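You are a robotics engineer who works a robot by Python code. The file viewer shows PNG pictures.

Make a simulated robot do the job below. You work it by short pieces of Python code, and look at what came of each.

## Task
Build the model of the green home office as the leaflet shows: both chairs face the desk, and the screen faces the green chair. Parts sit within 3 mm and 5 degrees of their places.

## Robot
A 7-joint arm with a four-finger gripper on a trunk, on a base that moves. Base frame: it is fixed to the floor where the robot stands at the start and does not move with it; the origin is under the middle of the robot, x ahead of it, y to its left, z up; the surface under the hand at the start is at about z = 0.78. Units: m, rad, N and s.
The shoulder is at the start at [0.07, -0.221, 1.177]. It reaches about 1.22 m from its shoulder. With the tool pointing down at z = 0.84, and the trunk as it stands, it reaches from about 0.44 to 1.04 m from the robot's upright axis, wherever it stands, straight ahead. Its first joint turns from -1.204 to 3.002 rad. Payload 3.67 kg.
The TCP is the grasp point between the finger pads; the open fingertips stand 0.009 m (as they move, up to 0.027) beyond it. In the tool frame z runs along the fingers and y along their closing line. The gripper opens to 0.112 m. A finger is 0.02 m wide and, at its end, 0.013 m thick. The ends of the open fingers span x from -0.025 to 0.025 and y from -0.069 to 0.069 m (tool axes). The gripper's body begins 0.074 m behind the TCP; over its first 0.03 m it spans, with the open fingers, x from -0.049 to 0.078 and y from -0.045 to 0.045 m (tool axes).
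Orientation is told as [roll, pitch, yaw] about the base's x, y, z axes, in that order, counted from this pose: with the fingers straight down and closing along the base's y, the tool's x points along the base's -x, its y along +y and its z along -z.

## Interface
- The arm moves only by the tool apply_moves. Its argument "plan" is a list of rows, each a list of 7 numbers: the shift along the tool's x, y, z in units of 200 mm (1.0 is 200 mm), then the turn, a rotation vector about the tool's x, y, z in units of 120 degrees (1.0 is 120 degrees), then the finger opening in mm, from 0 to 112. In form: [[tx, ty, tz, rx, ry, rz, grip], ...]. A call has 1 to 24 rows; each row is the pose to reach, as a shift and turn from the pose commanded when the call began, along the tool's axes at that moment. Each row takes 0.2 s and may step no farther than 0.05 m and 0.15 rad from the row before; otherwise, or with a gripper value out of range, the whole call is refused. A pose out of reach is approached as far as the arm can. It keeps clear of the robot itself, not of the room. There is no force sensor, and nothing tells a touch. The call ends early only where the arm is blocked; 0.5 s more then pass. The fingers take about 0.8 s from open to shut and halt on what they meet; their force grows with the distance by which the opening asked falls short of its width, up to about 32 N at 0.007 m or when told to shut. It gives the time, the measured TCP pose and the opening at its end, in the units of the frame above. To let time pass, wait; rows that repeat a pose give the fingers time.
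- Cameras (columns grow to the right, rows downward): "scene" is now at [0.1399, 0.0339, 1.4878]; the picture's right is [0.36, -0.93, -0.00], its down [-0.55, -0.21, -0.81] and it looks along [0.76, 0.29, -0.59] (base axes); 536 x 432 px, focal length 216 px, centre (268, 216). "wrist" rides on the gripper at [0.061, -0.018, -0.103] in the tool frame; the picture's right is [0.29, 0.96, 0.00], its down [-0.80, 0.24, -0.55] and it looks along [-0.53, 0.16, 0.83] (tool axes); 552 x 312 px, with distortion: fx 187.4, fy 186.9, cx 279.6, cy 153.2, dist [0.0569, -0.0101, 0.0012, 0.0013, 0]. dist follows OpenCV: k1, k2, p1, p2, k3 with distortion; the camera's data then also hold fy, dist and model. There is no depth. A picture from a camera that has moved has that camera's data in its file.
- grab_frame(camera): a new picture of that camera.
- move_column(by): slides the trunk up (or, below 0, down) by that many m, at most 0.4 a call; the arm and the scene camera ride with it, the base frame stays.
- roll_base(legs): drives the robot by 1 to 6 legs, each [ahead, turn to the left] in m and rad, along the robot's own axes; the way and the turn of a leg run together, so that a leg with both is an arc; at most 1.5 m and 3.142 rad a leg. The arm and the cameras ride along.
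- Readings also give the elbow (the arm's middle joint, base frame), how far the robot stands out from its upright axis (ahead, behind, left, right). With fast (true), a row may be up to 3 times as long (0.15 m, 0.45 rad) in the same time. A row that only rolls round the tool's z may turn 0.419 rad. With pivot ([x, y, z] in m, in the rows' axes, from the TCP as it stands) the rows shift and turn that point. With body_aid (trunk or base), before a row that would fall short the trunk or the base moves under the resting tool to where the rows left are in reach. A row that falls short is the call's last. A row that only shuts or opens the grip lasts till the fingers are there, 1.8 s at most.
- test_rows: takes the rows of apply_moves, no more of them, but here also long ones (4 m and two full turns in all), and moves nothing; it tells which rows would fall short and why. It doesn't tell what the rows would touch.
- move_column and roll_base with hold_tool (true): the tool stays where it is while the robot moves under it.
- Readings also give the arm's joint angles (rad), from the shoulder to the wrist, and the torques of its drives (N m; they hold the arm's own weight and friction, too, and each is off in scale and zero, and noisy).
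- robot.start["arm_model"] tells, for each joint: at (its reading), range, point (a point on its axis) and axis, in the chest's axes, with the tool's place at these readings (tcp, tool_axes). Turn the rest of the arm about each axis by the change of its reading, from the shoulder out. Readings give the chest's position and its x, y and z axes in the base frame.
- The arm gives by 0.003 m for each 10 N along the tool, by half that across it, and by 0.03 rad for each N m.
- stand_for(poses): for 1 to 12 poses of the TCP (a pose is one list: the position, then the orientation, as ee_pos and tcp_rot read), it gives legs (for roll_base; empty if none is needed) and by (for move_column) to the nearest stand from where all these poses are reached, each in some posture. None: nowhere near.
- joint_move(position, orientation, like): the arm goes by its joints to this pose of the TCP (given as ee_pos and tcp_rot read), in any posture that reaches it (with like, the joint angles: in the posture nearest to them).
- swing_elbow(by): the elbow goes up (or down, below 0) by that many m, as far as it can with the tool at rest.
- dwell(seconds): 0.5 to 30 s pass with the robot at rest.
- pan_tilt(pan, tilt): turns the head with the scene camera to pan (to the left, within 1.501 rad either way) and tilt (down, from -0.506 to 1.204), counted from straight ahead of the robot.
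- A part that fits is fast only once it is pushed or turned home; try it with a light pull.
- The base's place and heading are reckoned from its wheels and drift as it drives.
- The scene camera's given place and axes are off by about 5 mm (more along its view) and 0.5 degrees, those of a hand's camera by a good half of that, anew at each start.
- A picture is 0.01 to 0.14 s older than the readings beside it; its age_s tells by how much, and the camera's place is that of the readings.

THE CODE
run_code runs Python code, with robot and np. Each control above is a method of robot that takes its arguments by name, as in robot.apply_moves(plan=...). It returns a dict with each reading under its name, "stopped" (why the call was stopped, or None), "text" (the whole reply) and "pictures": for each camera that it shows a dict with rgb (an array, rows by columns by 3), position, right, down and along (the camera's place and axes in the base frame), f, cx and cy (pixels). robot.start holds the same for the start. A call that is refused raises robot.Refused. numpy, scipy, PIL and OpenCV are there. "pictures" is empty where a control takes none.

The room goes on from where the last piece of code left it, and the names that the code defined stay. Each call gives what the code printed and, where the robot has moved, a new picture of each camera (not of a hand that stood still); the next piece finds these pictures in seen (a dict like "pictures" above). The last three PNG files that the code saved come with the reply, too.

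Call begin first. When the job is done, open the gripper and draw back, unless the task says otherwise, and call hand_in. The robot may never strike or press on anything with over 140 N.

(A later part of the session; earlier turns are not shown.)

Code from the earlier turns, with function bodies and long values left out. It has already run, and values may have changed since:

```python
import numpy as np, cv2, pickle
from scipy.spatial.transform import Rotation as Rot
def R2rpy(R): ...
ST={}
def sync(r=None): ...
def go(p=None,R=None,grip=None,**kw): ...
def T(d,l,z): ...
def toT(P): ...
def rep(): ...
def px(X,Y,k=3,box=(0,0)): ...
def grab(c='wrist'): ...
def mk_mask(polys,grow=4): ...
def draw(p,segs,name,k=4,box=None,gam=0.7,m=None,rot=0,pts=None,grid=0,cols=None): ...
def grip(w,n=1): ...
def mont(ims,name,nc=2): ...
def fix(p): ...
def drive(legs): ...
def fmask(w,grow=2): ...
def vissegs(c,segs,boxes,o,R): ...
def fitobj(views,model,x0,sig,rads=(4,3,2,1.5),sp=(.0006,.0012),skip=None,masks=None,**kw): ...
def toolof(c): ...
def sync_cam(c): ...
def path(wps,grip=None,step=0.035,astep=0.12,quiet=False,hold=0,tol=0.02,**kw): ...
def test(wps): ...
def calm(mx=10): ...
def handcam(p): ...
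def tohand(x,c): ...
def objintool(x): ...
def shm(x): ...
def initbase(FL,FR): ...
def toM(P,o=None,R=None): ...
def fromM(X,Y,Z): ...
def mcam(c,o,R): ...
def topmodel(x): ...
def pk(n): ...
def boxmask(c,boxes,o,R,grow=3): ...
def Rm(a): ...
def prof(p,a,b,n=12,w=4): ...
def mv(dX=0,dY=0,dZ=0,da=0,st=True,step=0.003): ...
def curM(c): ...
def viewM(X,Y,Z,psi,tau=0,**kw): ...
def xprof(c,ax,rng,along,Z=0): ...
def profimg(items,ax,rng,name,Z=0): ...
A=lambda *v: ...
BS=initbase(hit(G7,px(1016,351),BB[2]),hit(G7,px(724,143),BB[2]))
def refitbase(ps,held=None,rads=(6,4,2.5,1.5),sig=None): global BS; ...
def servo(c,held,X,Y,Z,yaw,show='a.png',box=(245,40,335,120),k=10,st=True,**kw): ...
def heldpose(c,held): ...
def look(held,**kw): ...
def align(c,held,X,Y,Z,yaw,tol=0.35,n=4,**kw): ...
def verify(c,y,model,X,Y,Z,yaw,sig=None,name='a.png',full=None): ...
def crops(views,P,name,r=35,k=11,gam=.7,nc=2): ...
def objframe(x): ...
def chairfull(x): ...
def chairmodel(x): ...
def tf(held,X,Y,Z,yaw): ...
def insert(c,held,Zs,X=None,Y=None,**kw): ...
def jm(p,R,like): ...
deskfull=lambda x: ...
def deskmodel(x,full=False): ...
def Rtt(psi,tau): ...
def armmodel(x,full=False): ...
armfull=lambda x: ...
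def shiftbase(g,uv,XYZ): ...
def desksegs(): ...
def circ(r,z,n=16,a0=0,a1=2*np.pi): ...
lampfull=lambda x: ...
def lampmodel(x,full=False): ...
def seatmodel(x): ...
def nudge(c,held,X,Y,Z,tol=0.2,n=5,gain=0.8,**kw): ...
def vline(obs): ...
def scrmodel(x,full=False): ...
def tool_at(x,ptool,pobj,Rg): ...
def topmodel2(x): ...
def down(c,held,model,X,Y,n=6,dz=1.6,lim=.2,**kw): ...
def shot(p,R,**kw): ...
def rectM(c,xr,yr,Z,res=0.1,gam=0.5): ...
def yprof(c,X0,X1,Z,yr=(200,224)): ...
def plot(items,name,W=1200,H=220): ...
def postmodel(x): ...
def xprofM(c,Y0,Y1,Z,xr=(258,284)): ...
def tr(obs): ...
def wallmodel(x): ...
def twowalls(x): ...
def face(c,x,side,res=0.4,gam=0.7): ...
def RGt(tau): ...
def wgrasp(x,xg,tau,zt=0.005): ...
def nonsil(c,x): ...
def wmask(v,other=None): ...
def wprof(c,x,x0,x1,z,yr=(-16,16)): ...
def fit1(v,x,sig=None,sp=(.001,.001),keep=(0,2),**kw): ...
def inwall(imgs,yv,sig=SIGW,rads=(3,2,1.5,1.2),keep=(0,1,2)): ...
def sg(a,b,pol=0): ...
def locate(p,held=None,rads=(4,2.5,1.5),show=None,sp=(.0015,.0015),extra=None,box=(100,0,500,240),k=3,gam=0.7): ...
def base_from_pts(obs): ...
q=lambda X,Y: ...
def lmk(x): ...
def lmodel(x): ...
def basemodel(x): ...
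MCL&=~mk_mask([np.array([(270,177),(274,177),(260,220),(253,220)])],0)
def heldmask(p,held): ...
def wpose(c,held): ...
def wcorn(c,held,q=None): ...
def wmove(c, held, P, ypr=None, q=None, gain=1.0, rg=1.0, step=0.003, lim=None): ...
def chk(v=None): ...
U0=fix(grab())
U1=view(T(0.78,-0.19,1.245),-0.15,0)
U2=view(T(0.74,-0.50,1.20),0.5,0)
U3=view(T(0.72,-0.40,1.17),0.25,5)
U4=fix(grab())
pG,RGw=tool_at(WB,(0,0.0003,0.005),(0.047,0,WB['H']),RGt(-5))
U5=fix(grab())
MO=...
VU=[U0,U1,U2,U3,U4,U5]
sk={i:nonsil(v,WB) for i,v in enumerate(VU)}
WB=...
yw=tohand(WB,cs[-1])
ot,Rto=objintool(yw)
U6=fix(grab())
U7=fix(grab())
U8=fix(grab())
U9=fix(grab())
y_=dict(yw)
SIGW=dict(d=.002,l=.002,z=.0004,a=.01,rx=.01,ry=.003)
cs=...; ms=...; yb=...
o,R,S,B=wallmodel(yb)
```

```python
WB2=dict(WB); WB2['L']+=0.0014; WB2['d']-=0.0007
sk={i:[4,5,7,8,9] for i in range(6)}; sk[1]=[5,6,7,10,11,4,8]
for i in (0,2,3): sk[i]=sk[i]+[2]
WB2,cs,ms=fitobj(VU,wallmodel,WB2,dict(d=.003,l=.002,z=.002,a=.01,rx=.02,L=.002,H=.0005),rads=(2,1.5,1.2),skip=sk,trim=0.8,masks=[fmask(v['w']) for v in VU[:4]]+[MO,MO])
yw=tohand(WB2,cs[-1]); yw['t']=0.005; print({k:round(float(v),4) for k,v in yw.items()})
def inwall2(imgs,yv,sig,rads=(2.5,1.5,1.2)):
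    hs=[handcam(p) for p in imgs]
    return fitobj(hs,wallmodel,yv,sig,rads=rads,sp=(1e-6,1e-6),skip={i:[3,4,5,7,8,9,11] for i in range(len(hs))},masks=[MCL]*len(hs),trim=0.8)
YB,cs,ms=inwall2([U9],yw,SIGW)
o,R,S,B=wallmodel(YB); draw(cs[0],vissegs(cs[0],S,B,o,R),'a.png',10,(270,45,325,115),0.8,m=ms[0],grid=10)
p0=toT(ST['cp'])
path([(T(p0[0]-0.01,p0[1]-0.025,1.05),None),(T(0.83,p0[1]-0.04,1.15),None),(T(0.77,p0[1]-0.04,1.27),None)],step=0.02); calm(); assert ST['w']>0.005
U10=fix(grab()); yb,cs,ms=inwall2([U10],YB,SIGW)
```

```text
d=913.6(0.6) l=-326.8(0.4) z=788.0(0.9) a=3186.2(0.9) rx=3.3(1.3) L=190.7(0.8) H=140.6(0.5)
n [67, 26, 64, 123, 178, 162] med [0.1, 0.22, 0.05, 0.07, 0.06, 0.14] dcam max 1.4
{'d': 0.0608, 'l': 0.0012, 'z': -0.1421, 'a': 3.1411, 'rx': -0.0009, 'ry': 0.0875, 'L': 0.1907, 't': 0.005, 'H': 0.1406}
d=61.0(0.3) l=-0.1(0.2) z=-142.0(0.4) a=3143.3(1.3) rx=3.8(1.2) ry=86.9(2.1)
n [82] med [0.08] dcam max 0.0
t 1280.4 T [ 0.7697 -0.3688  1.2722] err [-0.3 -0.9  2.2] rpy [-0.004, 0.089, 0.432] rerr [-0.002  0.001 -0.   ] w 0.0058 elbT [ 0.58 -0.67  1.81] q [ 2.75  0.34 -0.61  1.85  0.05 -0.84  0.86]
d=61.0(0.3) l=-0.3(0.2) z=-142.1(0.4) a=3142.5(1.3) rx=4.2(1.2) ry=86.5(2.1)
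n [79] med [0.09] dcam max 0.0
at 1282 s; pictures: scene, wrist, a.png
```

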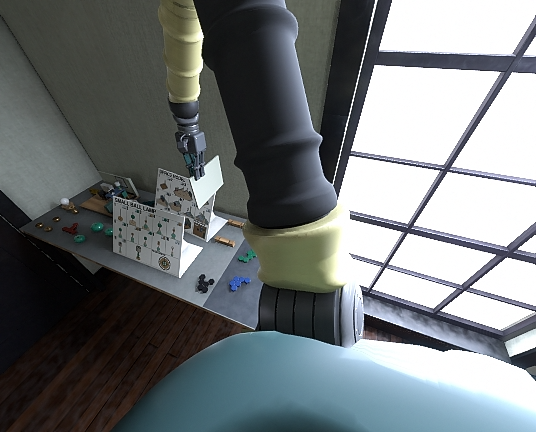

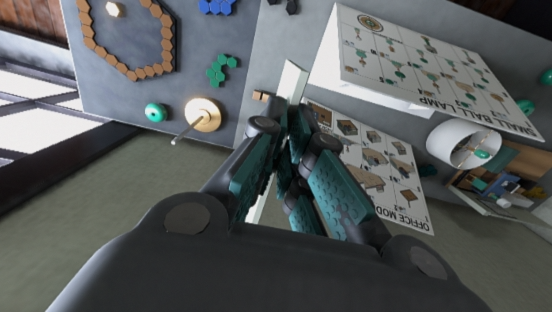

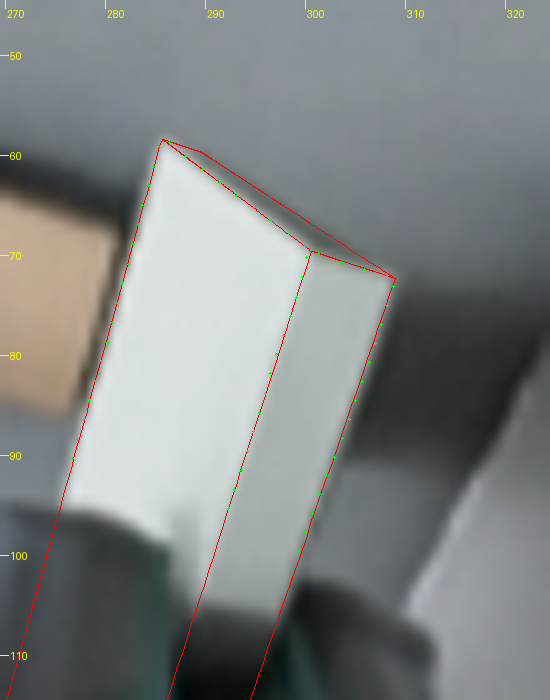

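```python
drive([[0.79,-0.015]]); calm(); sync(); assert ST['w']>0.005
U11=fix(grab()); yb,cs,ms=inwall2([U11],YB,SIGW)
g=U11; draw(g,vissegs(g,*[basemodel(BS)[i] for i in (2,3,0,1)]),'a.png',3,None,0.8,grid=20)
```

```text
stopped None robotT [ 0.1382 -0.1651  0.    ] 1.6320000000000001
t 1286.3 T [0.724  0.4402 1.2718] err [0. 0. 0.] rpy [-0.008, 0.092, 0.436] rerr [0. 0. 0.] w 0.0058 elbT [0.54 0.14 1.81] q [ 2.75  0.34 -0.61  1.85  0.05 -0.84  0.86]
d=60.8(0.3) l=-0.5(0.2) z=-142.1(0.4) a=3140.8(1.2) rx=3.4(1.2) ry=85.9(2.2)
n [81] med [0.06] dcam max 0.0
at 1289 s; pictures: scene, wrist, a.png
```

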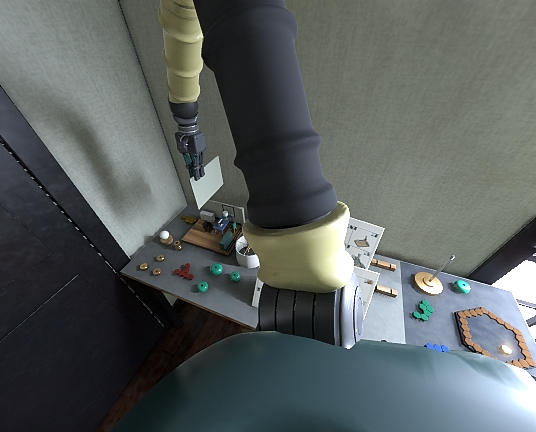

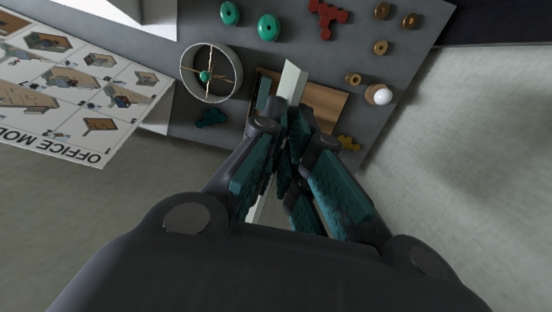

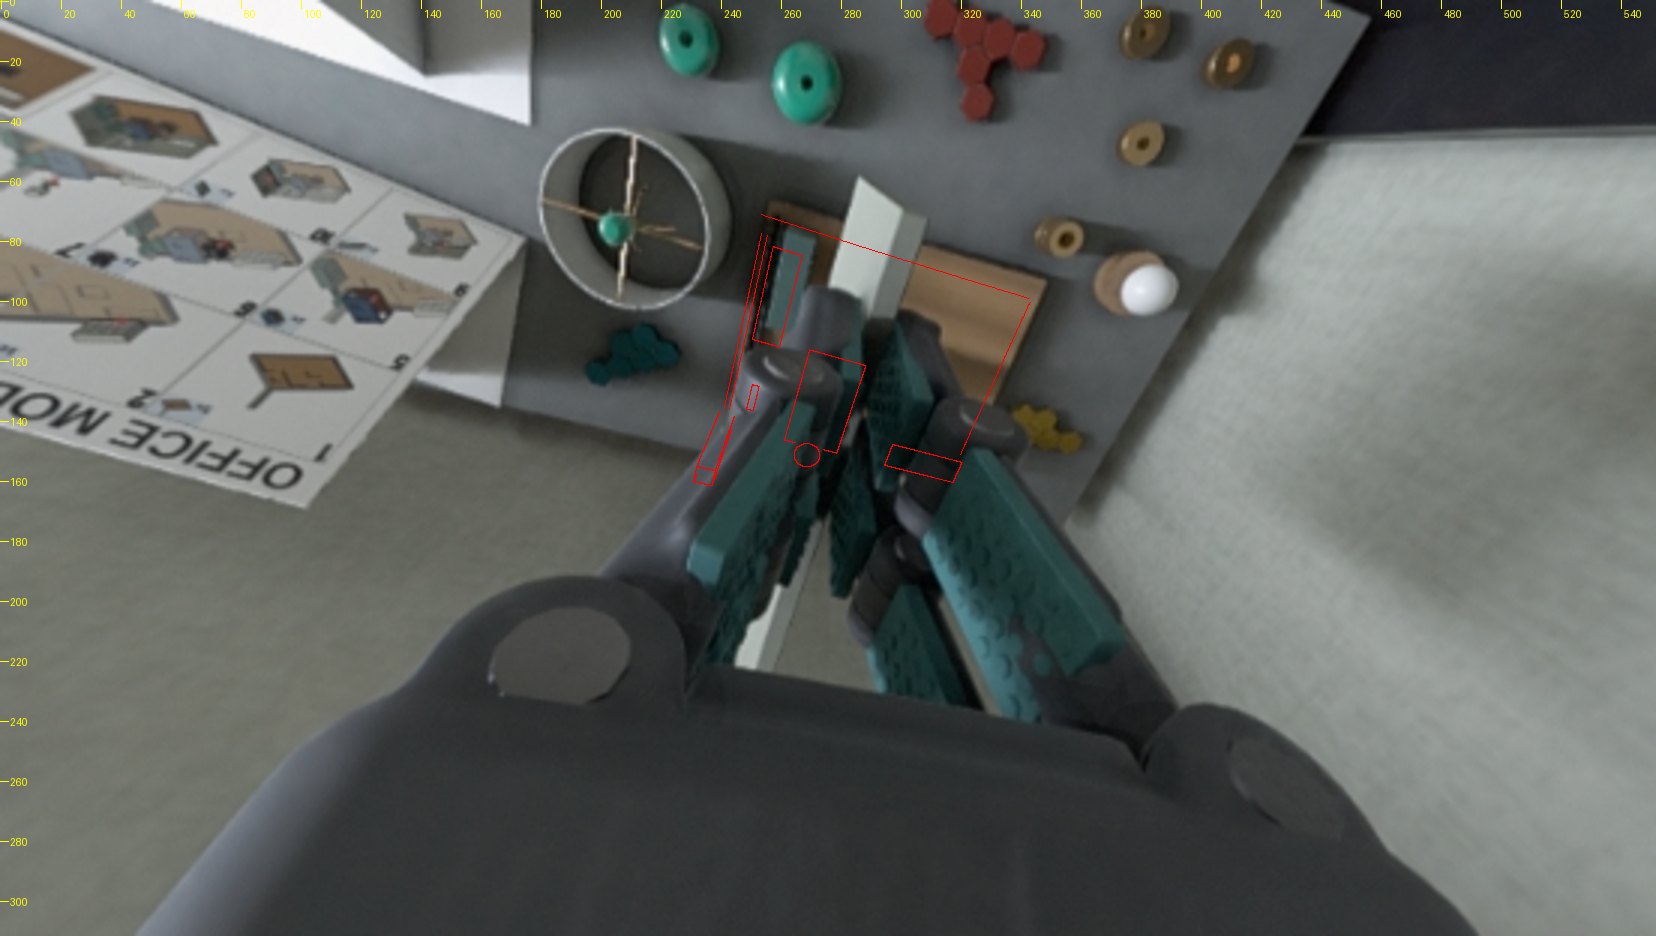

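```python
base_from_pts([(U11,px(1046,281),(0,0,0)),(U11,px(770,200),(280.3,0,0))])
YB,cs,ms=inwall2([U9,U10,U11],YB,SIGW); held=(wallmodel,YB)
WY=-np.pi/2
go(*tf(held,0.20,0.085,0.18,WY),step=0.025,quiet=True); calm(); rep(); U12=fix(grab())
cs,ms=refitbase([U11,U12],held,rads=(3,2,1.5,1.2),sig=dict(d=.003,l=.003,z=.0005,a=.01)); print(BS)
c=locate(U12,held,rads=(2,1.5,1.2),show='a.png',box=(200,0,440,200),k=5)
```

```text
[0.7056 0.6609 0.0704] [ 0.29  0.13 -0.27 -0.05]
d=60.9(0.2) l=-0.3(0.1) z=-142.1(0.4) a=3142.4(0.9) rx=3.9(0.8) ry=86.2(1.5)
n [81, 79, 81] med [0.15, 0.09, 0.16] dcam max 0.0
t 1293.6 T [0.7573 0.4645 1.1307] err [1.2 0.7 0. ] rpy [0.006, 0.08, 0.456] rerr [ 0.005 -0.005 -0.002] w 0.0058 elbT [0.6  0.22 1.73] q [ 2.53  0.49 -0.55  1.78  0.06 -0.65  0.8 ]
d=705.8(0.7) l=660.9(0.6) z=804.1(0.4) a=68.1(1.5)
n [103, 209] med [0.09, 0.17] dcam max 0.7
{'d': np.float64(0.7058312394399269), 'l': np.float64(0.6608702907237273), 'z': np.float64(0.8040689136024479), 'a': np.float64(0.06807410147481334)}

n [209] med [0.17] dcam max 0.4
held part in model: mm [199.28  86.35 179.89] ypr [-1.5708  0.0042 -0.0012]
   corners near-bot, far-bot, near-top [array([199.3,  -9. , 179.5]), array([199.3, 181.7, 180.3]), array([199.4,  -9.6, 320.1])]
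at 1294 s; pictures: scene, wrist, a.png
```

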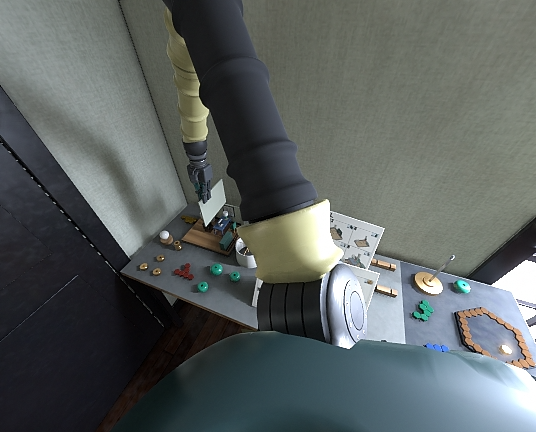

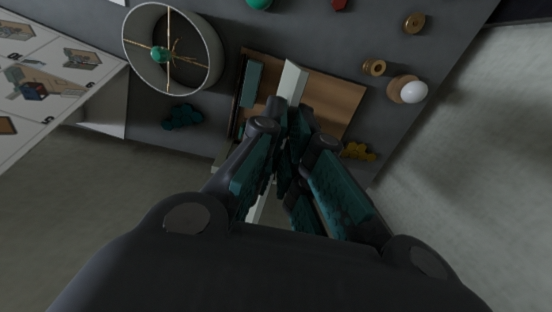

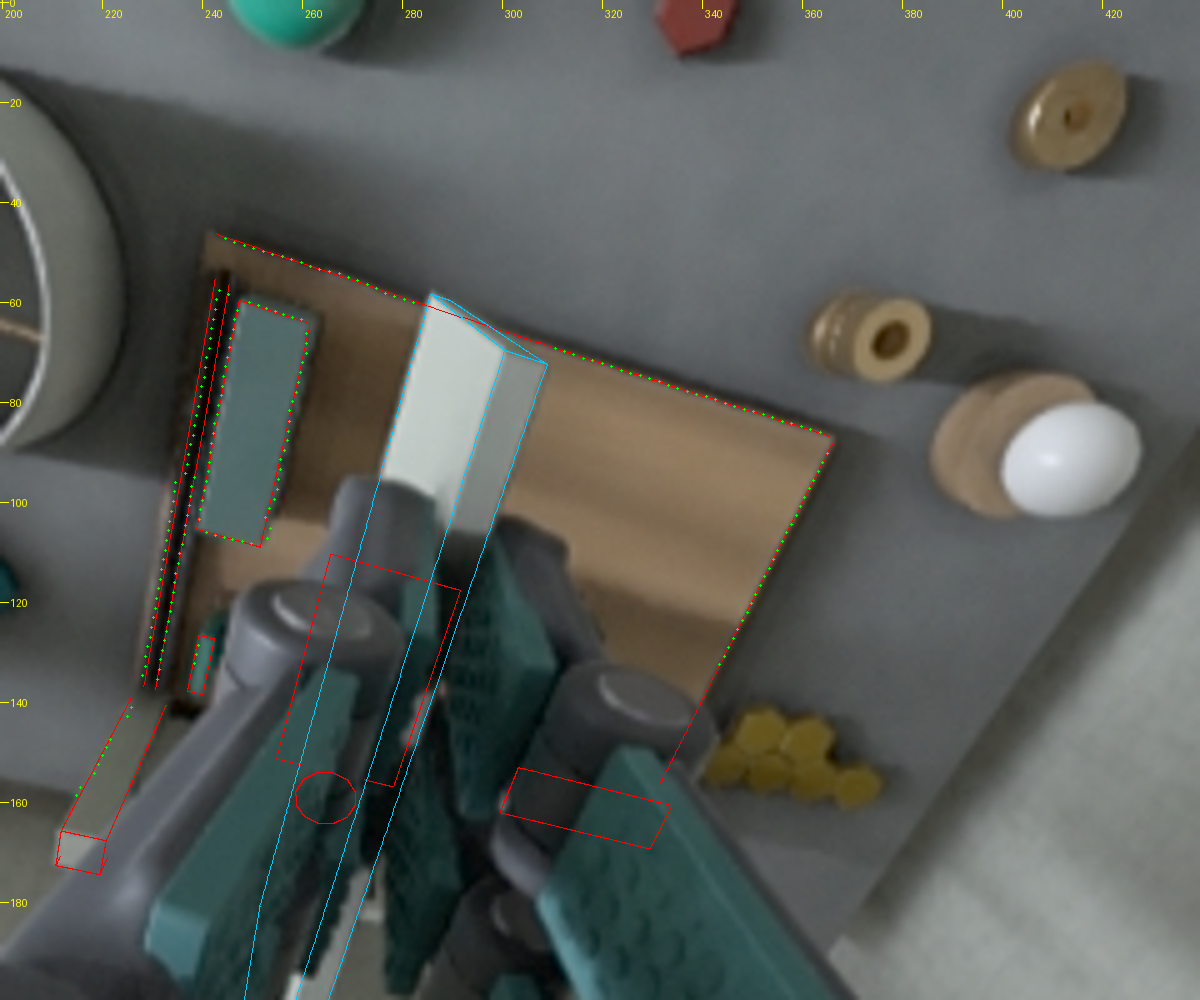

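```python
KW=dict(box=(240,20,360,130),k=8,rads=(2.5,1.5,1.2),gam=0.6)
US=[]
for Z in (0.16,0.10,0.06,0.025):
    sync_cam(c); go(*tf(held,0.2708,0.098,Z,WY),step=0.012,quiet=True); calm(); rep(); c=look(held,**KW); US.append(ST['img']); assert ST['w']>0.005
    P,e=heldpose(c,held); assert abs(P[0]-270.8)<4 and P[1]<102.5
plot([('Y 10-30',xprofM(c,10,30,8.3,(262,286))),('Y 30-50',xprofM(c,30,50,8.3,(262,286)))],'c.png'); print(toM(c['position']))
```

```text
resync mm [ 0.5  0.5 -0.1] [ 0.0029 -0.0032 -0.0023]
t 1297.5 T [0.7746 0.3944 1.1095] err [ 0.8  0.5 -1.4] rpy [0.005, 0.093, 0.456] rerr [-0.002  0.007  0.   ] w 0.0058 elbT [0.63 0.18 1.73] q [ 2.61  0.55 -0.63  1.88  0.01 -0.58  0.76]

n [108] med [0.05] dcam max 0.6
held part in model: mm [269.95  96.87 158.33] ypr [-1.5717 -0.0072  0.0001]
   corners near-bot, far-bot, near-top [array([269.9,   1.5, 159. ]), array([270. , 192.2, 157.7]), array([269.9,   2.5, 299.6])]
resync mm [-0.1  0.9 -1.3] [-0.0032  0.0064 -0.0009]
t 1301.0 T [0.7741 0.3941 1.0522] err [0.4 0.3 1.3] rpy [0.007, 0.08, 0.456] rerr [ 0.006 -0.004  0.   ] w 0.0058 elbT [0.65 0.21 1.7 ] q [ 2.51  0.6  -0.59  1.88  0.01 -0.48  0.74]

n [131] med [0.05] dcam max 1.0
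held part in model: mm [270.45  98.83 100.18] ypr [-1.5716  0.0058 -0.0018]
   corners near-bot, far-bot, near-top [array([270.4,   3.5,  99.6]), array([270.5, 194.2, 100.7]), array([270.6,   2.7, 240.2])]
resync mm [-0.   0.1 -0.1] [ 0.0042 -0.0044 -0.0008]
t 1304.2 T [0.7736 0.394  1.0116] err [-0.2  0.2  0.7] rpy [0.006, 0.085, 0.455] rerr [ 0.002 -0.    -0.001] w 0.0058 elbT [0.66 0.22 1.66] q [ 2.44  0.64 -0.55  1.86  0.02 -0.44  0.74]

n [138] med [0.05] dcam max 0.6
held part in model: mm [271.21  97.69  60.86] ypr [-1.5727  0.002  -0.0016]
   corners near-bot, far-bot, near-top [array([271. ,   2.3,  60.7]), array([271.4, 193. ,  61.1]), array([271.3,   2.1, 201.3])]
resync mm [-0.6 -0.6  0.8] [ 0.0023 -0.0011 -0.0019]
t 1307.4 T [0.7745 0.3935 0.9754] err [ 0.7 -0.3 -0.5] rpy [0.002, 0.088, 0.46] rerr [-0.002  0.001  0.005] w 0.0058 elbT [0.67 0.24 1.64] q [ 2.37  0.67 -0.51  1.83  0.02 -0.4   0.73]

n [155] med [0.09] dcam max 0.9
held part in model: mm [271.4   98.    24.82] ypr [-1.5672 -0.0027  0.0024]
   corners near-bot, far-bot, near-top [array([271.7,   2.7,  25.1]), array([271.1, 193.3,  24.6]), array([271.4,   3. , 165.7])]
[ 0.291  -0.0019  0.2798]
at 1307 s; pictures: scene, wrist, a.png, c.png
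```

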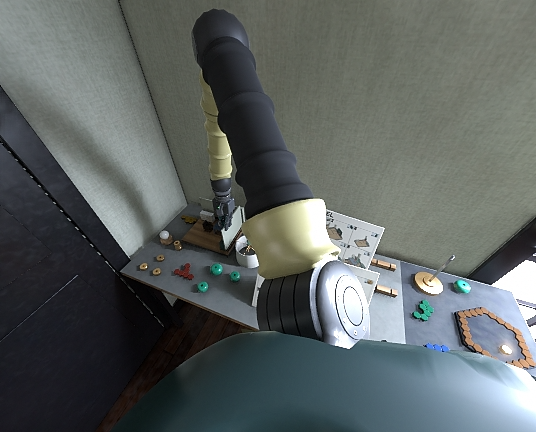

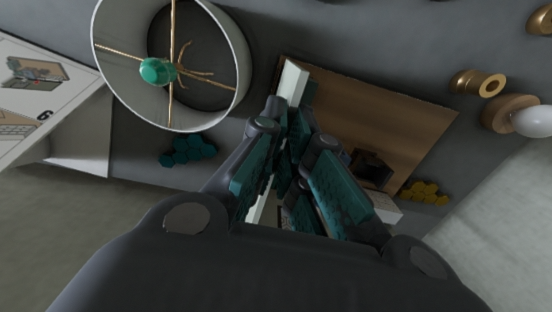

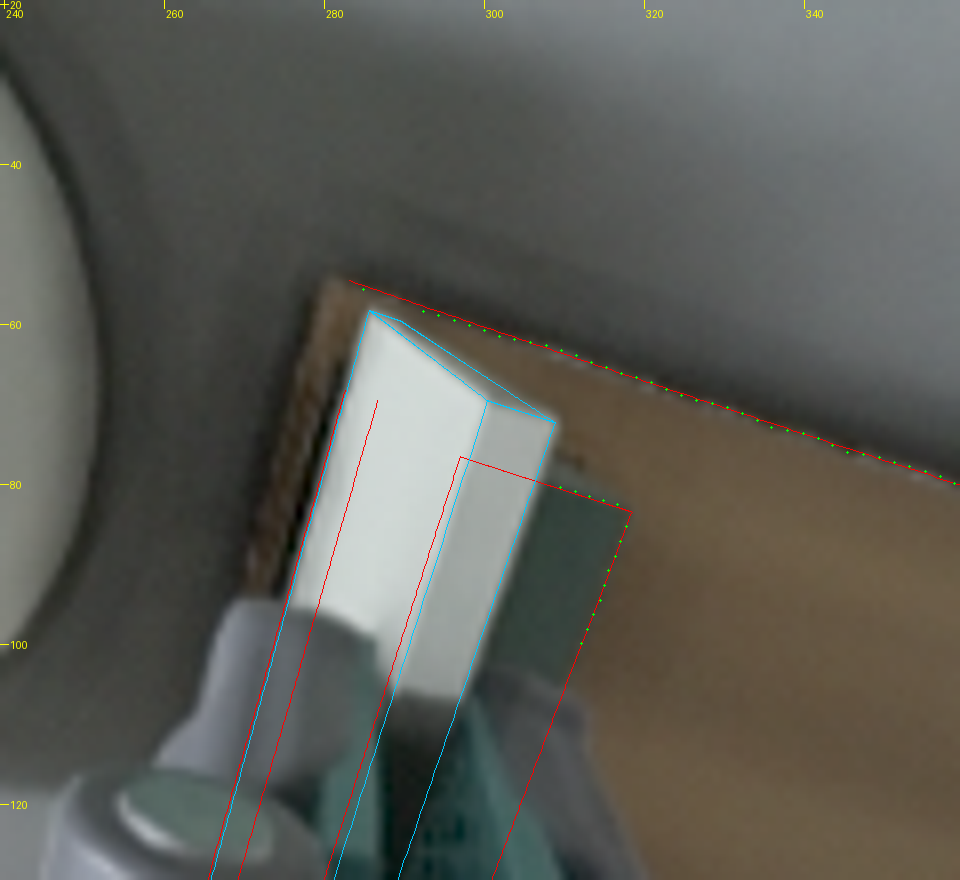

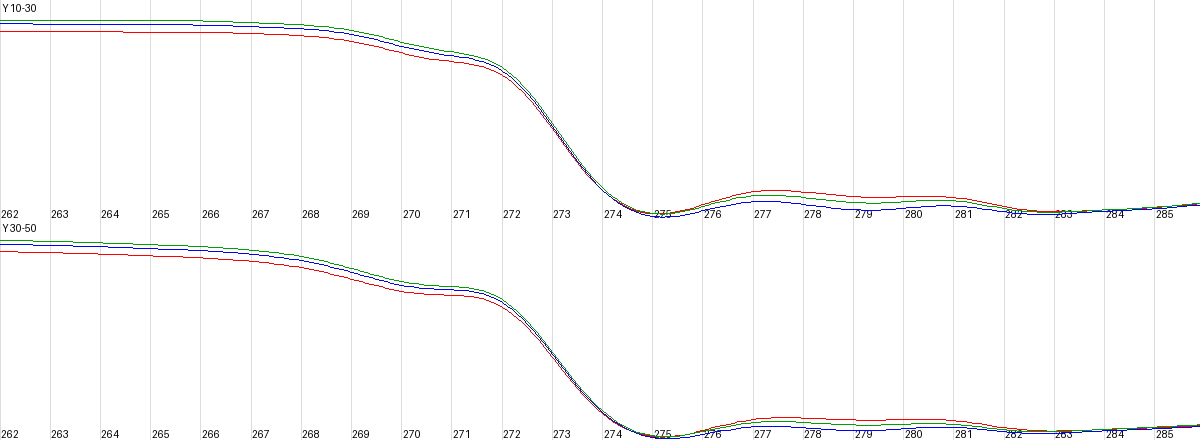

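```python
KW=dict(box=(262,35,332,110),k=11,rads=(2,1.5,1.2),gam=0.5)
def chk(v=None):
    y_,_,_=inwall2([v or ST['img']],YB,sig=dict(d=.002,l=.002,a=.01,rx=.01,ry=.01),rads=(2,1.5,1.2)); return y_
wmove(c,held,(270.8,7,17),(WY,0.012,0),rg=0.8); c=look(held,**KW)
wmove(c,held,(270.8,7,11)); c=look(held,**KW); chk()
plot([('Y 12-30',xprofM(c,12,30,8.3,(262,286))),('Y 30-50',xprofM(c,30,50,8.3,(262,286)))],'c.png')
```

```text
t 1310.4 T [0.7764 0.3962 0.9697] err [0.1 1.6 1.4] rpy [0.005, 0.081, 0.46] rerr [-0.004  0.006  0.007] w 0.0058 elbT [0.68 0.24 1.63] q [ 2.36  0.68 -0.5   1.82  0.02 -0.39  0.73]
   torques [32.33, -28.62, 0.36, -7.74, 0.34, 0.21, 0.09]

n [166] med [0.05] dcam max 1.2
held part in model: mm [269.95 101.41  18.12] ypr [-1.5677  0.0045  0.0002]
   corners near-bot, far-bot, near-top [array([270.2,   6.1,  17.7]), array([269.7, 196.8,  18.5]), array([270.2,   5.4, 158.3])]
t 1313.8 T [0.7786 0.3941 0.9607] err [ 1.3  0.1 -0.9] rpy [0.005, 0.081, 0.46] rerr [-0.004  0.006  0.007] w 0.0058 elbT [0.68 0.24 1.62] q [ 2.35  0.69 -0.49  1.81  0.02 -0.39  0.72]
   torques [32.46, -27.02, 1.59, -7.6, 0.35, 0.25, 0.06]

n [168] med [0.06] dcam max 0.8
held part in model: mm [270.19 101.92  10.79] ypr [-1.5677  0.0044 -0.0007]
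   corners near-bot, far-bot, near-top [array([270.5,   6.6,  10.4]), array([269.9, 197.3,  11.2]), array([270.6,   6. , 151. ])]
d=60.4(0.4) l=-0.2(0.2) a=3143.6(1.3) rx=4.9(1.1) ry=83.7(2.7)
n [82] med [0.06] dcam max 0.0
at 1314 s; pictures: scene, wrist, a.png, c.png
```

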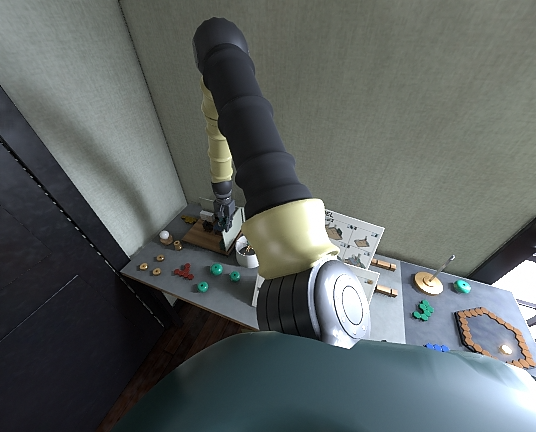

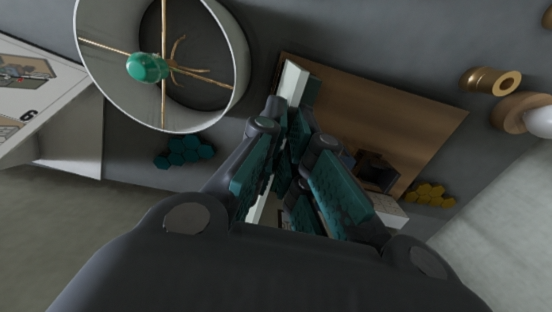

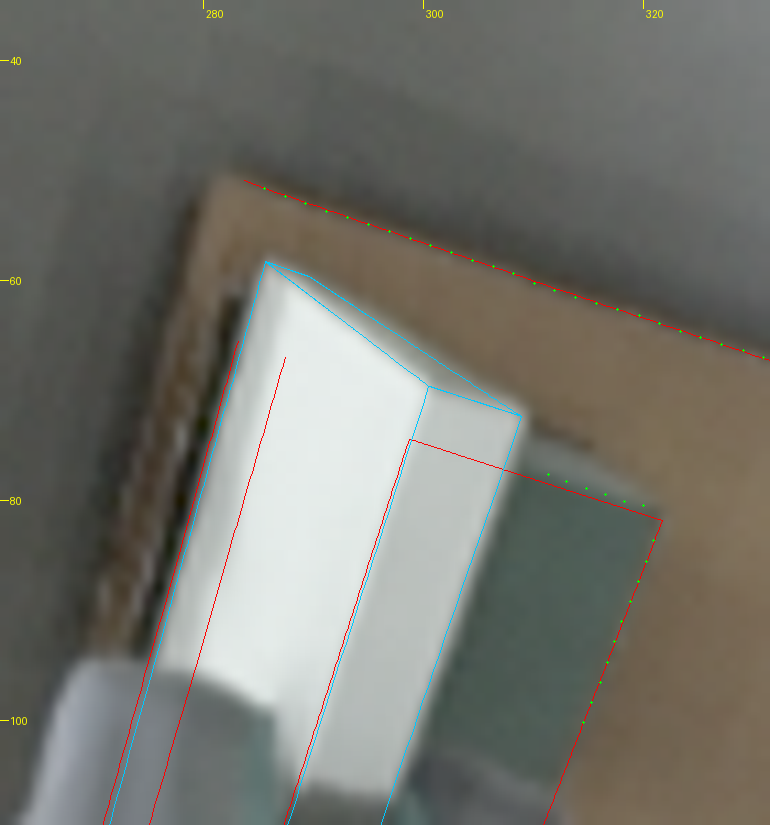

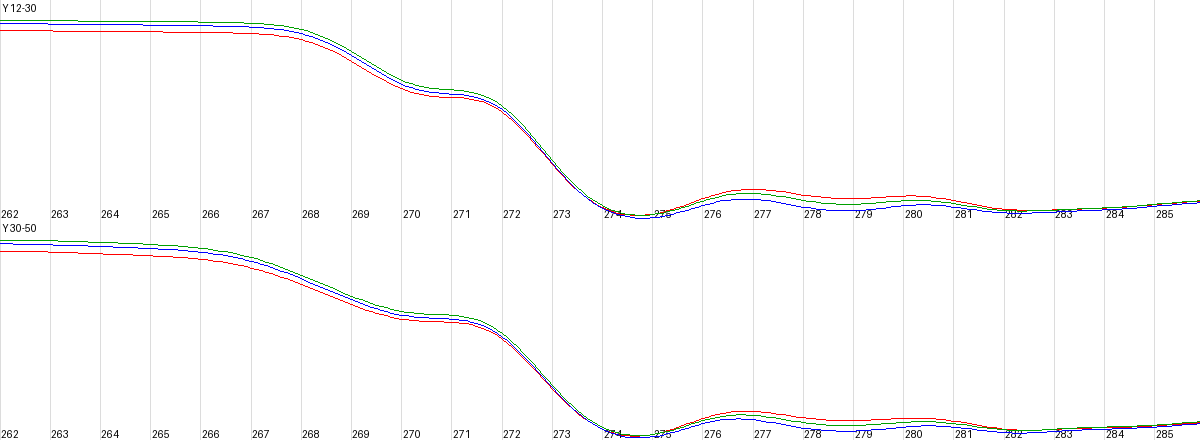

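```python
wmove(c,held,(270.6,7,10.4),(WY-0.001,0.012,0),rg=1.0); c=look(held,**KW)
wmove(c,held,(270.6,7,9.5),gain=0.8); c=look(held,**KW)
for Z in (7.5,5.3,3.3):
    wmove(c,held,(270.6,7,Z),lim=0.35); c=look(held,**KW); chk()
    if wcorn(c,held)[2]>Z+1.6: print('resisted'); break
plot([('Y 12-30',xprofM(c,12,30,8.3,(262,286))),('Y 30-50',xprofM(c,30,50,8.3,(262,286)))],'c.png')
```

```text
t 1315.9 T [0.7776 0.3939 0.9623] err [1.  0.1 0.3] rpy [0.0, 0.073, 0.452] rerr [-0.007  0.003  0.004] w 0.0058 elbT [0.68 0.25 1.62] q [ 2.34  0.68 -0.5   1.82  0.02 -0.38  0.74]
   torques [32.19, -26.6, 1.68, -7.31, 0.3, 0.29, 0.03]

n [172] med [0.05] dcam max 1.1
held part in model: mm [272.07 102.99  11.86] ypr [-1.5766  0.0134  0.0057]
   corners near-bot, far-bot, near-top [array([271.5,   7.7,  10.6]), array([272.6, 198.3,  13.1]), array([270.7,   5.8, 151.2])]
t 1318.1 T [0.7776 0.3955 0.9609] err [ 1.6  1.  -0.3] rpy [0.0, 0.073, 0.452] rerr [-0.007  0.003  0.004] w 0.0058 elbT [0.68 0.24 1.62] q [ 2.34  0.67 -0.49  1.82  0.02 -0.38  0.74]
   torques [32.66, -26.85, 0.98, -8.19, 0.26, 0.25, 0.14]

n [172] med [0.07] dcam max 1.2
held part in model: mm [271.14 102.57  10.74] ypr [-1.5769  0.0129  0.0059]
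   corners near-bot, far-bot, near-top [array([270.6,   7.2,   9.5]), array([271.7, 197.9,  12. ]), array([269.7,   5.4, 150.1])]
t 1320.4 T [0.7776 0.3947 0.96  ] err [1.8 0.3 0.9] rpy [0.0, 0.073, 0.452] rerr [-0.007  0.003  0.004] w 0.0058 elbT [0.68 0.25 1.63] q [ 2.34  0.68 -0.49  1.82  0.02 -0.38  0.74]
   torques [31.78, -26.84, 1.03, -7.49, 0.39, 0.28, 0.03]

n [172] med [0.1] dcam max 1.6
held part in model: mm [271.24 102.49   9.01] ypr [-1.577   0.0137  0.0051]
   corners near-bot, far-bot, near-top [array([270.6,   7.2,   7.7]), array([271.8, 197.8,  10.3]), array([269.9,   5.2, 148.3])]
d=60.4(0.3) l=-0.2(0.2) a=3143.8(1.3) rx=4.7(1.1) ry=83.8(2.7)
n [82] med [0.07] dcam max 0.0
t 1322.8 T [0.7764 0.3941 0.9583] err [ 0.8 -0.3  1.6] rpy [-0.001, 0.074, 0.453] rerr [-0.009  0.004  0.005] w 0.0058 elbT [0.68 0.25 1.62] q [ 2.33  0.68 -0.49  1.81  0.02 -0.38  0.74]
   torques [32.7, -26.11, 0.55, -7.13, 0.27, 0.32, 0.2]

n [174] med [0.07] dcam max 1.2
held part in model: mm [270.46 101.67   6.14] ypr [-1.5743  0.0122  0.006 ]
   corners near-bot, far-bot, near-top [array([270.1,   6.3,   5. ]), array([270.8, 197. ,   7.3]), array([269.3,   4.6, 145.6])]
d=60.5(0.3) l=-0.4(0.2) a=3144.4(1.3) rx=7.1(1.2) ry=84.3(2.7)
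n [83] med [0.07] dcam max 0.0
t 1325.0 T [0.779  0.3938 0.9558] err [ 3.  -0.3  0.7] rpy [0.0, 0.074, 0.453] rerr [-0.008  0.004  0.005] w 0.0058 elbT [0.68 0.25 1.62] q [ 2.33  0.68 -0.49  1.81  0.02 -0.38  0.73]
   torques [32.14, -27.33, 0.5, -7.19, 0.29, 0.26, 0.09]

n [175] med [0.07] dcam max 1.4
held part in model: mm [271.02 102.75   5.64] ypr [-1.5747  0.0129  0.0039]
   corners near-bot, far-bot, near-top [array([270.7,   7.4,   4.4]), array([271.4, 198.1,   6.9]), array([270.1,   5.6, 145. ])]
d=60.4(0.3) l=-0.2(0.2) a=3144.5(1.3) rx=5.4(1.1) ry=83.9(2.7)
n [82] med [0.07] dcam max 0.0
at 1325 s; pictures: scene, wrist, a.png, c.png
```

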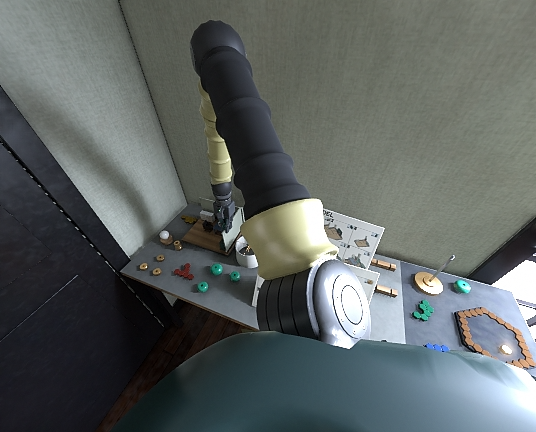

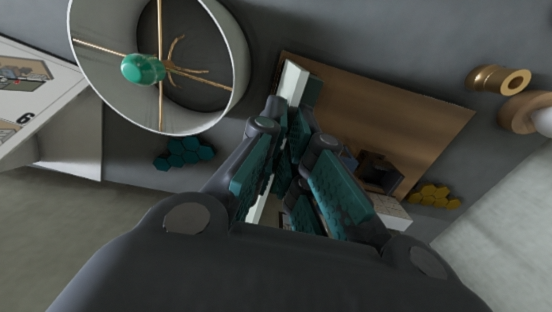

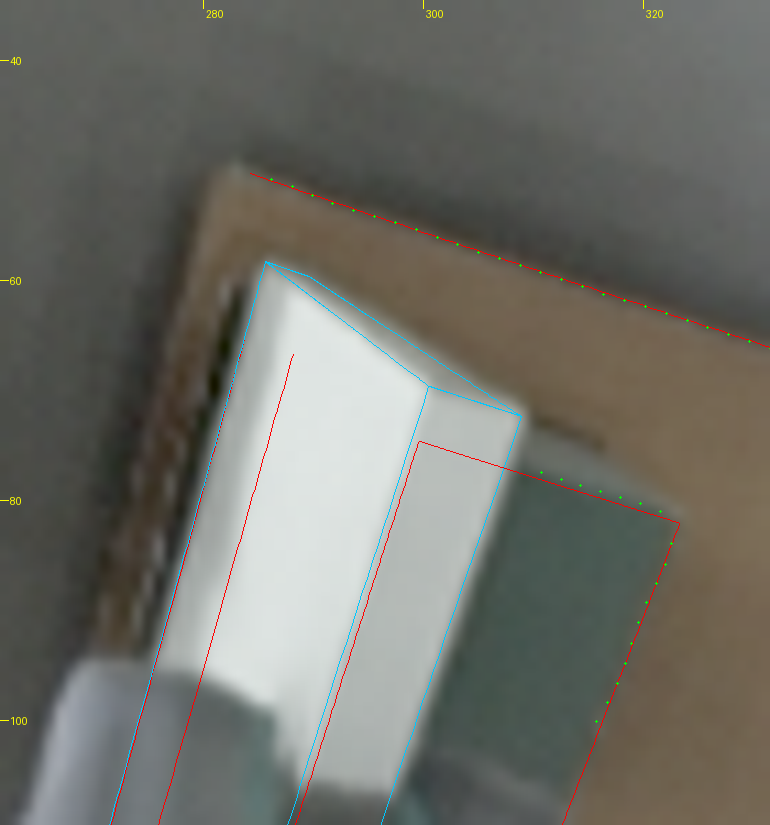

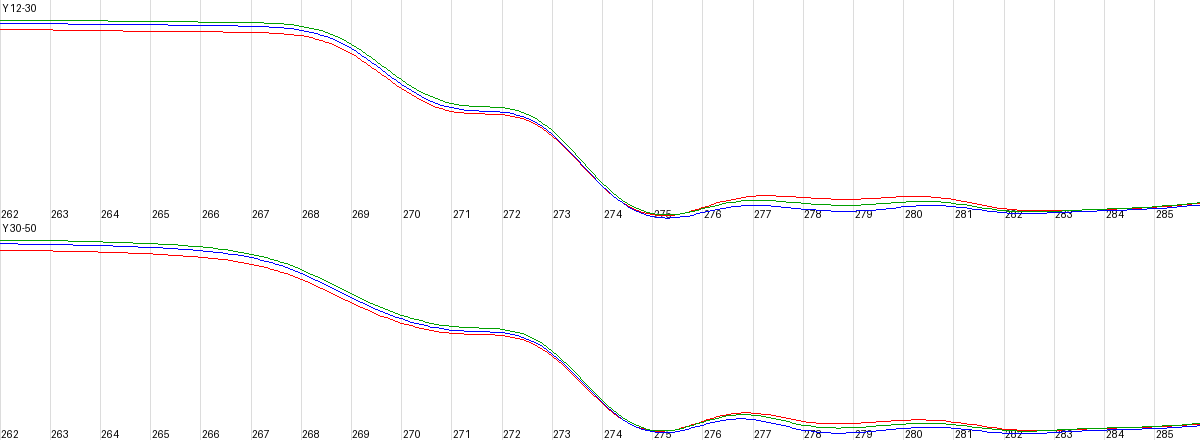

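```python
wmove(c,held,(270.5,7.5,3.0),lim=0.35); c=look(held,**KW); chk()
wmove(c,held,(270.5,8.0,3.0),(WY,0.0,0.001),lim=1,rg=1.2); c=look(held,**KW); chk()
```

```text
t 1327.2 T [0.7771 0.3945 0.9554] err [1.  0.2 1.8] rpy [0.0, 0.073, 0.456] rerr [-0.007  0.003  0.008] w 0.0058 elbT [0.68 0.25 1.62] q [ 2.33  0.68 -0.48  1.81  0.02 -0.37  0.73]
   torques [32.04, -26.4, 0.52, -7.23, 0.28, 0.12, 0.07]

n [176] med [0.09] dcam max 1.9
held part in model: mm [270.79 103.     3.81] ypr [-1.5735  0.0132  0.004 ]
   corners near-bot, far-bot, near-top [array([270.5,   7.7,   2.5]), array([271. , 198.3,   5.1]), array([270. ,   5.8, 143.2])]
d=60.4(0.4) l=-0.1(0.2) a=3144.6(1.3) rx=4.5(1.1) ry=83.7(2.7)
n [82] med [0.06] dcam max 0.0
t 1330.0 T [0.7793 0.394  0.9546] err [ 0.5 -0.2  1.2] rpy [0.006, 0.086, 0.454] rerr [-0.004  0.002  0.002] w 0.0058 elbT [0.69 0.24 1.62] q [ 2.33  0.7  -0.48  1.8   0.02 -0.38  0.72]
   torques [32.43, -26.02, 1.09, -7.4, 0.26, 0.28, 0.05]

n [175] med [0.05] dcam max 1.3
held part in model: mm [270.93 102.79   2.3 ] ypr [-1.574   0.0002 -0.0006]
   corners near-bot, far-bot, near-top [array([270.6,   7.4,   2.3]), array([271.2, 198.1,   2.3]), array([270.7,   7.4, 142.9])]
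d=60.3(0.4) l=0.0(0.2) a=3144.3(1.3) rx=3.4(1.1) ry=83.3(2.8)
n [82] med [0.07] dcam max 0.0
at 1330 s; pictures: scene, wrist, a.png
```

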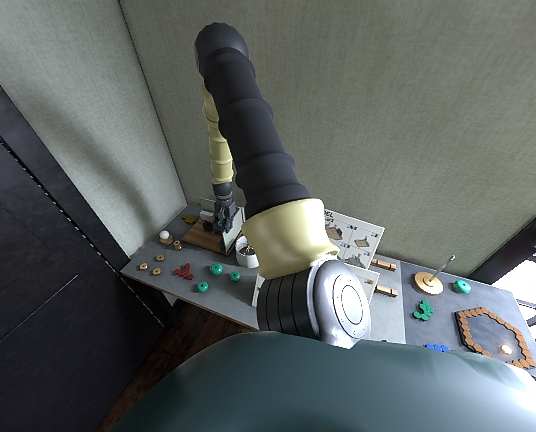

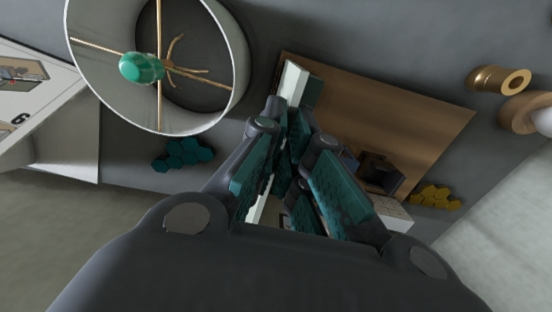

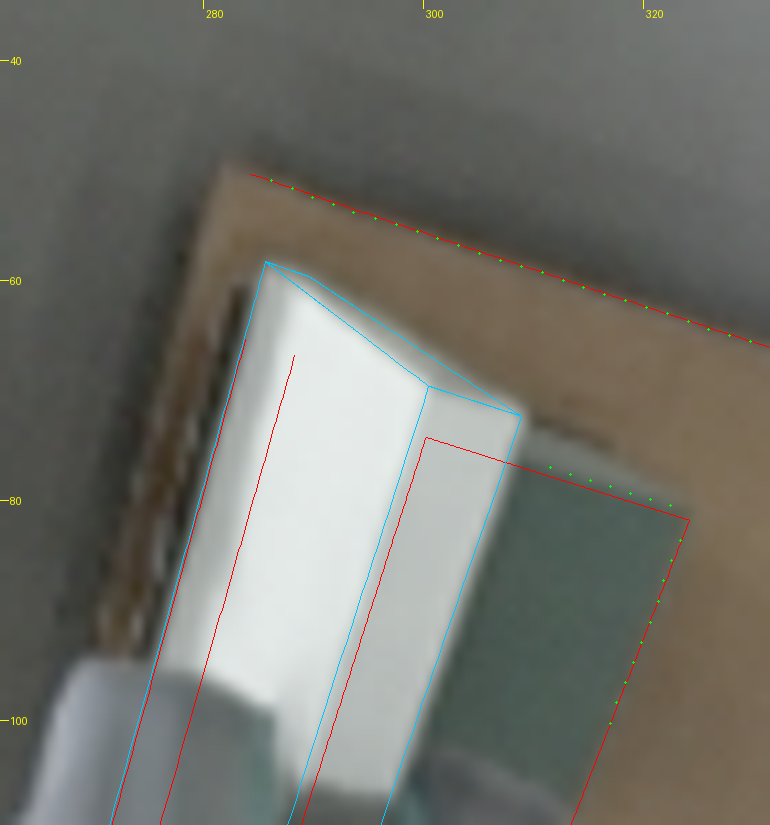

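```python
wmove(c,held,(270.55,10.7,2.8),lim=3.5,step=0.001); c=look(held,**KW); chk()
for i in range(2):
    P=wcorn(c,held)
    if abs(P[1]-10.7)<0.35: break
    wmove(c,held,(270.55,10.7,2.5),lim=1,gain=0.7); c=look(held,**KW)
for i in range(2):
    z0=wcorn(c,held)[2]
    wmove(c,held,(270.55,10.7,z0-2.2),lim=0.25,step=0.002); c=look(held,**KW); chk()
    if wcorn(c,held)[2]>z0-0.8: print('resisted'); break
```

```text
t 1333.0 T [0.7821 0.3948 0.9542] err [0.1 0.3 0.3] rpy [0.006, 0.086, 0.454] rerr [-0.004  0.002  0.002] w 0.0058 elbT [0.69 0.24 1.62] q [ 2.33  0.7  -0.49  1.8   0.02 -0.39  0.72]
   torques [32.62, -27.4, 1.36, -7.38, 0.21, 0.36, 0.03]

n [181] med [0.06] dcam max 1.2
held part in model: mm [270.96 106.06   2.53] ypr [-1.574   0.0003 -0.0007]
   corners near-bot, far-bot, near-top [array([270.6,  10.7,   2.5]), array([271.3, 201.4,   2.6]), array([270.7,  10.7, 143.1])]
d=60.3(0.4) l=-0.1(0.2) a=3144.1(1.3) rx=3.8(1.1) ry=82.9(2.8)
n [82] med [0.07] dcam max 0.0
t 1335.4 T [0.7845 0.3954 0.952 ] err [2.5 0.9 0.3] rpy [0.004, 0.086, 0.454] rerr [-0.006  0.001  0.002] w 0.0058 elbT [0.69 0.24 1.62] q [ 2.33  0.7  -0.48  1.8   0.02 -0.39  0.72]
   torques [33.1, -27.02, 1.44, -7.42, 0.37, 0.3, 0.05]

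n [183] med [0.05] dcam max 1.1
held part in model: mm [271.04 106.66   1.51] ypr [-1.574   0.      0.0013]
   corners near-bot, far-bot, near-top [array([270.7,  11.3,   1.5]), array([271.3, 202. ,   1.5]), array([270.5,  11.3, 142.1])]
d=60.3(0.4) l=-0.1(0.2) a=3144.2(1.3) rx=4.2(1.1) ry=82.7(2.8)
n [82] med [0.06] dcam max 0.0
t 1337.8 T [0.7831 0.3937 0.9506] err [ 1.3 -1.   1.1] rpy [0.006, 0.086, 0.454] rerr [-0.004  0.002  0.002] w 0.0058 elbT [0.69 0.24 1.61] q [ 2.33  0.7  -0.48  1.79  0.02 -0.39  0.72]
   torques [30.85, -27.58, 1.07, -7.33, 0.25, 0.22, 0.14]

n [183] med [0.06] dcam max 1.0
held part in model: mm [270.94 106.27  -0.84] ypr [-1.5739  0.0003 -0.0006]
   corners near-bot, far-bot, near-top [array([270.6,  10.9,  -0.9]), array([271.2, 201.6,  -0.8]), array([270.7,  10.9, 139.8])]
d=60.3(0.4) l=0.0(0.2) a=3144.2(1.3) rx=3.4(1.1) ry=83.0(2.8)
n [82] med [0.07] dcam max 0.0
at 1338 s; pictures: scene, wrist, a.png
```

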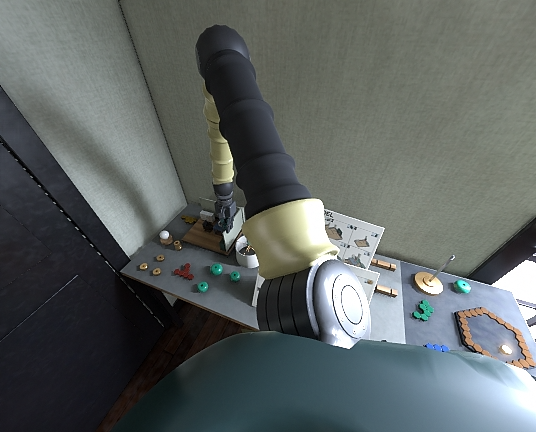

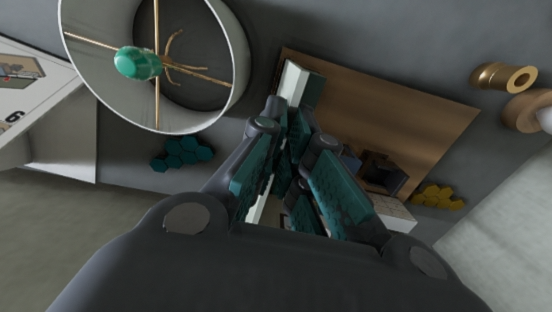

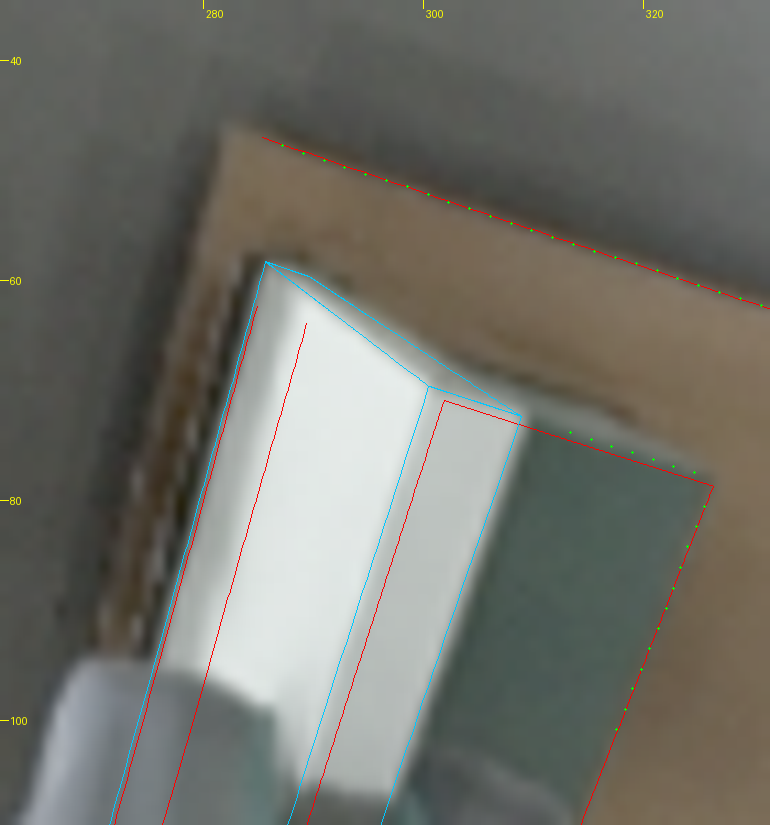

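```python
for i in range(6):
    z0=wcorn(c,held)[2]
    dz=2.2 if z0>-5.5 else 1.6
    wmove(c,held,(270.6,10.7,z0-dz),lim=0.2,step=0.002); c=look(held,**KW); chk()
    if wcorn(c,held)[2]>z0-0.5: print('resisted'); break
```

```text
t 1340.3 T [0.782  0.396  0.9479] err [0.5 1.2 0.6] rpy [0.004, 0.086, 0.454] rerr [-0.006  0.001  0.002] w 0.0058 elbT [0.69 0.24 1.61] q [ 2.32  0.7  -0.48  1.79  0.02 -0.38  0.72]
   torques [32.18, -26.72, 0.17, -7.97, 0.37, 0.29, 0.08]

n [181] med [0.06] dcam max 1.1
held part in model: mm [270.33 105.2   -3.64] ypr [-1.5744  0.0002  0.0008]
   corners near-bot, far-bot, near-top [array([270. ,   9.9,  -3.7]), array([270.7, 200.5,  -3.6]), array([269.9,   9.8, 137. ])]
d=60.5(0.3) l=-0.4(0.2) a=3144.4(1.3) rx=6.8(1.2) ry=84.3(2.8)
n [83] med [0.08] dcam max 0.0
t 1342.6 T [0.7814 0.3942 0.9455] err [-0.3 -0.4  0.4] rpy [0.006, 0.086, 0.454] rerr [-0.004  0.002  0.002] w 0.0058 elbT [0.69 0.24 1.61] q [ 2.31  0.71 -0.48  1.79  0.02 -0.38  0.72]
   torques [33.12, -27.12, 0.69, -7.89, 0.35, 0.18, -0.02]

n [185] med [0.06] dcam max 1.1
held part in model: mm [270.2  105.35  -6.53] ypr [-1.5744 -0.0002 -0.001 ]
   corners near-bot, far-bot, near-top [array([269.9,  10. ,  -6.5]), array([270.5, 200.7,  -6.6]), array([270. ,  10. , 134.1])]
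d=60.4(0.4) l=-0.2(0.2) a=3144.6(1.3) rx=5.7(1.1) ry=83.9(2.8)
n [83] med [0.08] dcam max 0.0
t 1344.9 T [0.7829 0.3942 0.9438] err [ 1.  -0.2  0.3] rpy [0.006, 0.088, 0.455] rerr [-0.005  0.004  0.003] w 0.0058 elbT [0.69 0.24 1.61] q [ 2.31  0.71 -0.48  1.79  0.02 -0.38  0.72]
   torques [31.43, -26.01, 1.11, -7.41, 0.23, 0.22, 0.13]

n [187] med [0.05] dcam max 0.7
held part in model: mm [270.94 106.03  -7.04] ypr [-1.573  -0.0017 -0.0018]
   corners near-bot, far-bot, near-top [array([270.7,  10.7,  -6.9]), array([271.2, 201.4,  -7.2]), array([271. ,  10.9, 133.7])]
d=60.6(0.4) l=0.6(0.2) a=3144.3(1.3) rx=-0.5(1.2) ry=85.1(2.8)
n [82] med [0.09] dcam max 0.0
resisted
at 1345 s; pictures: scene, wrist, a.png
```

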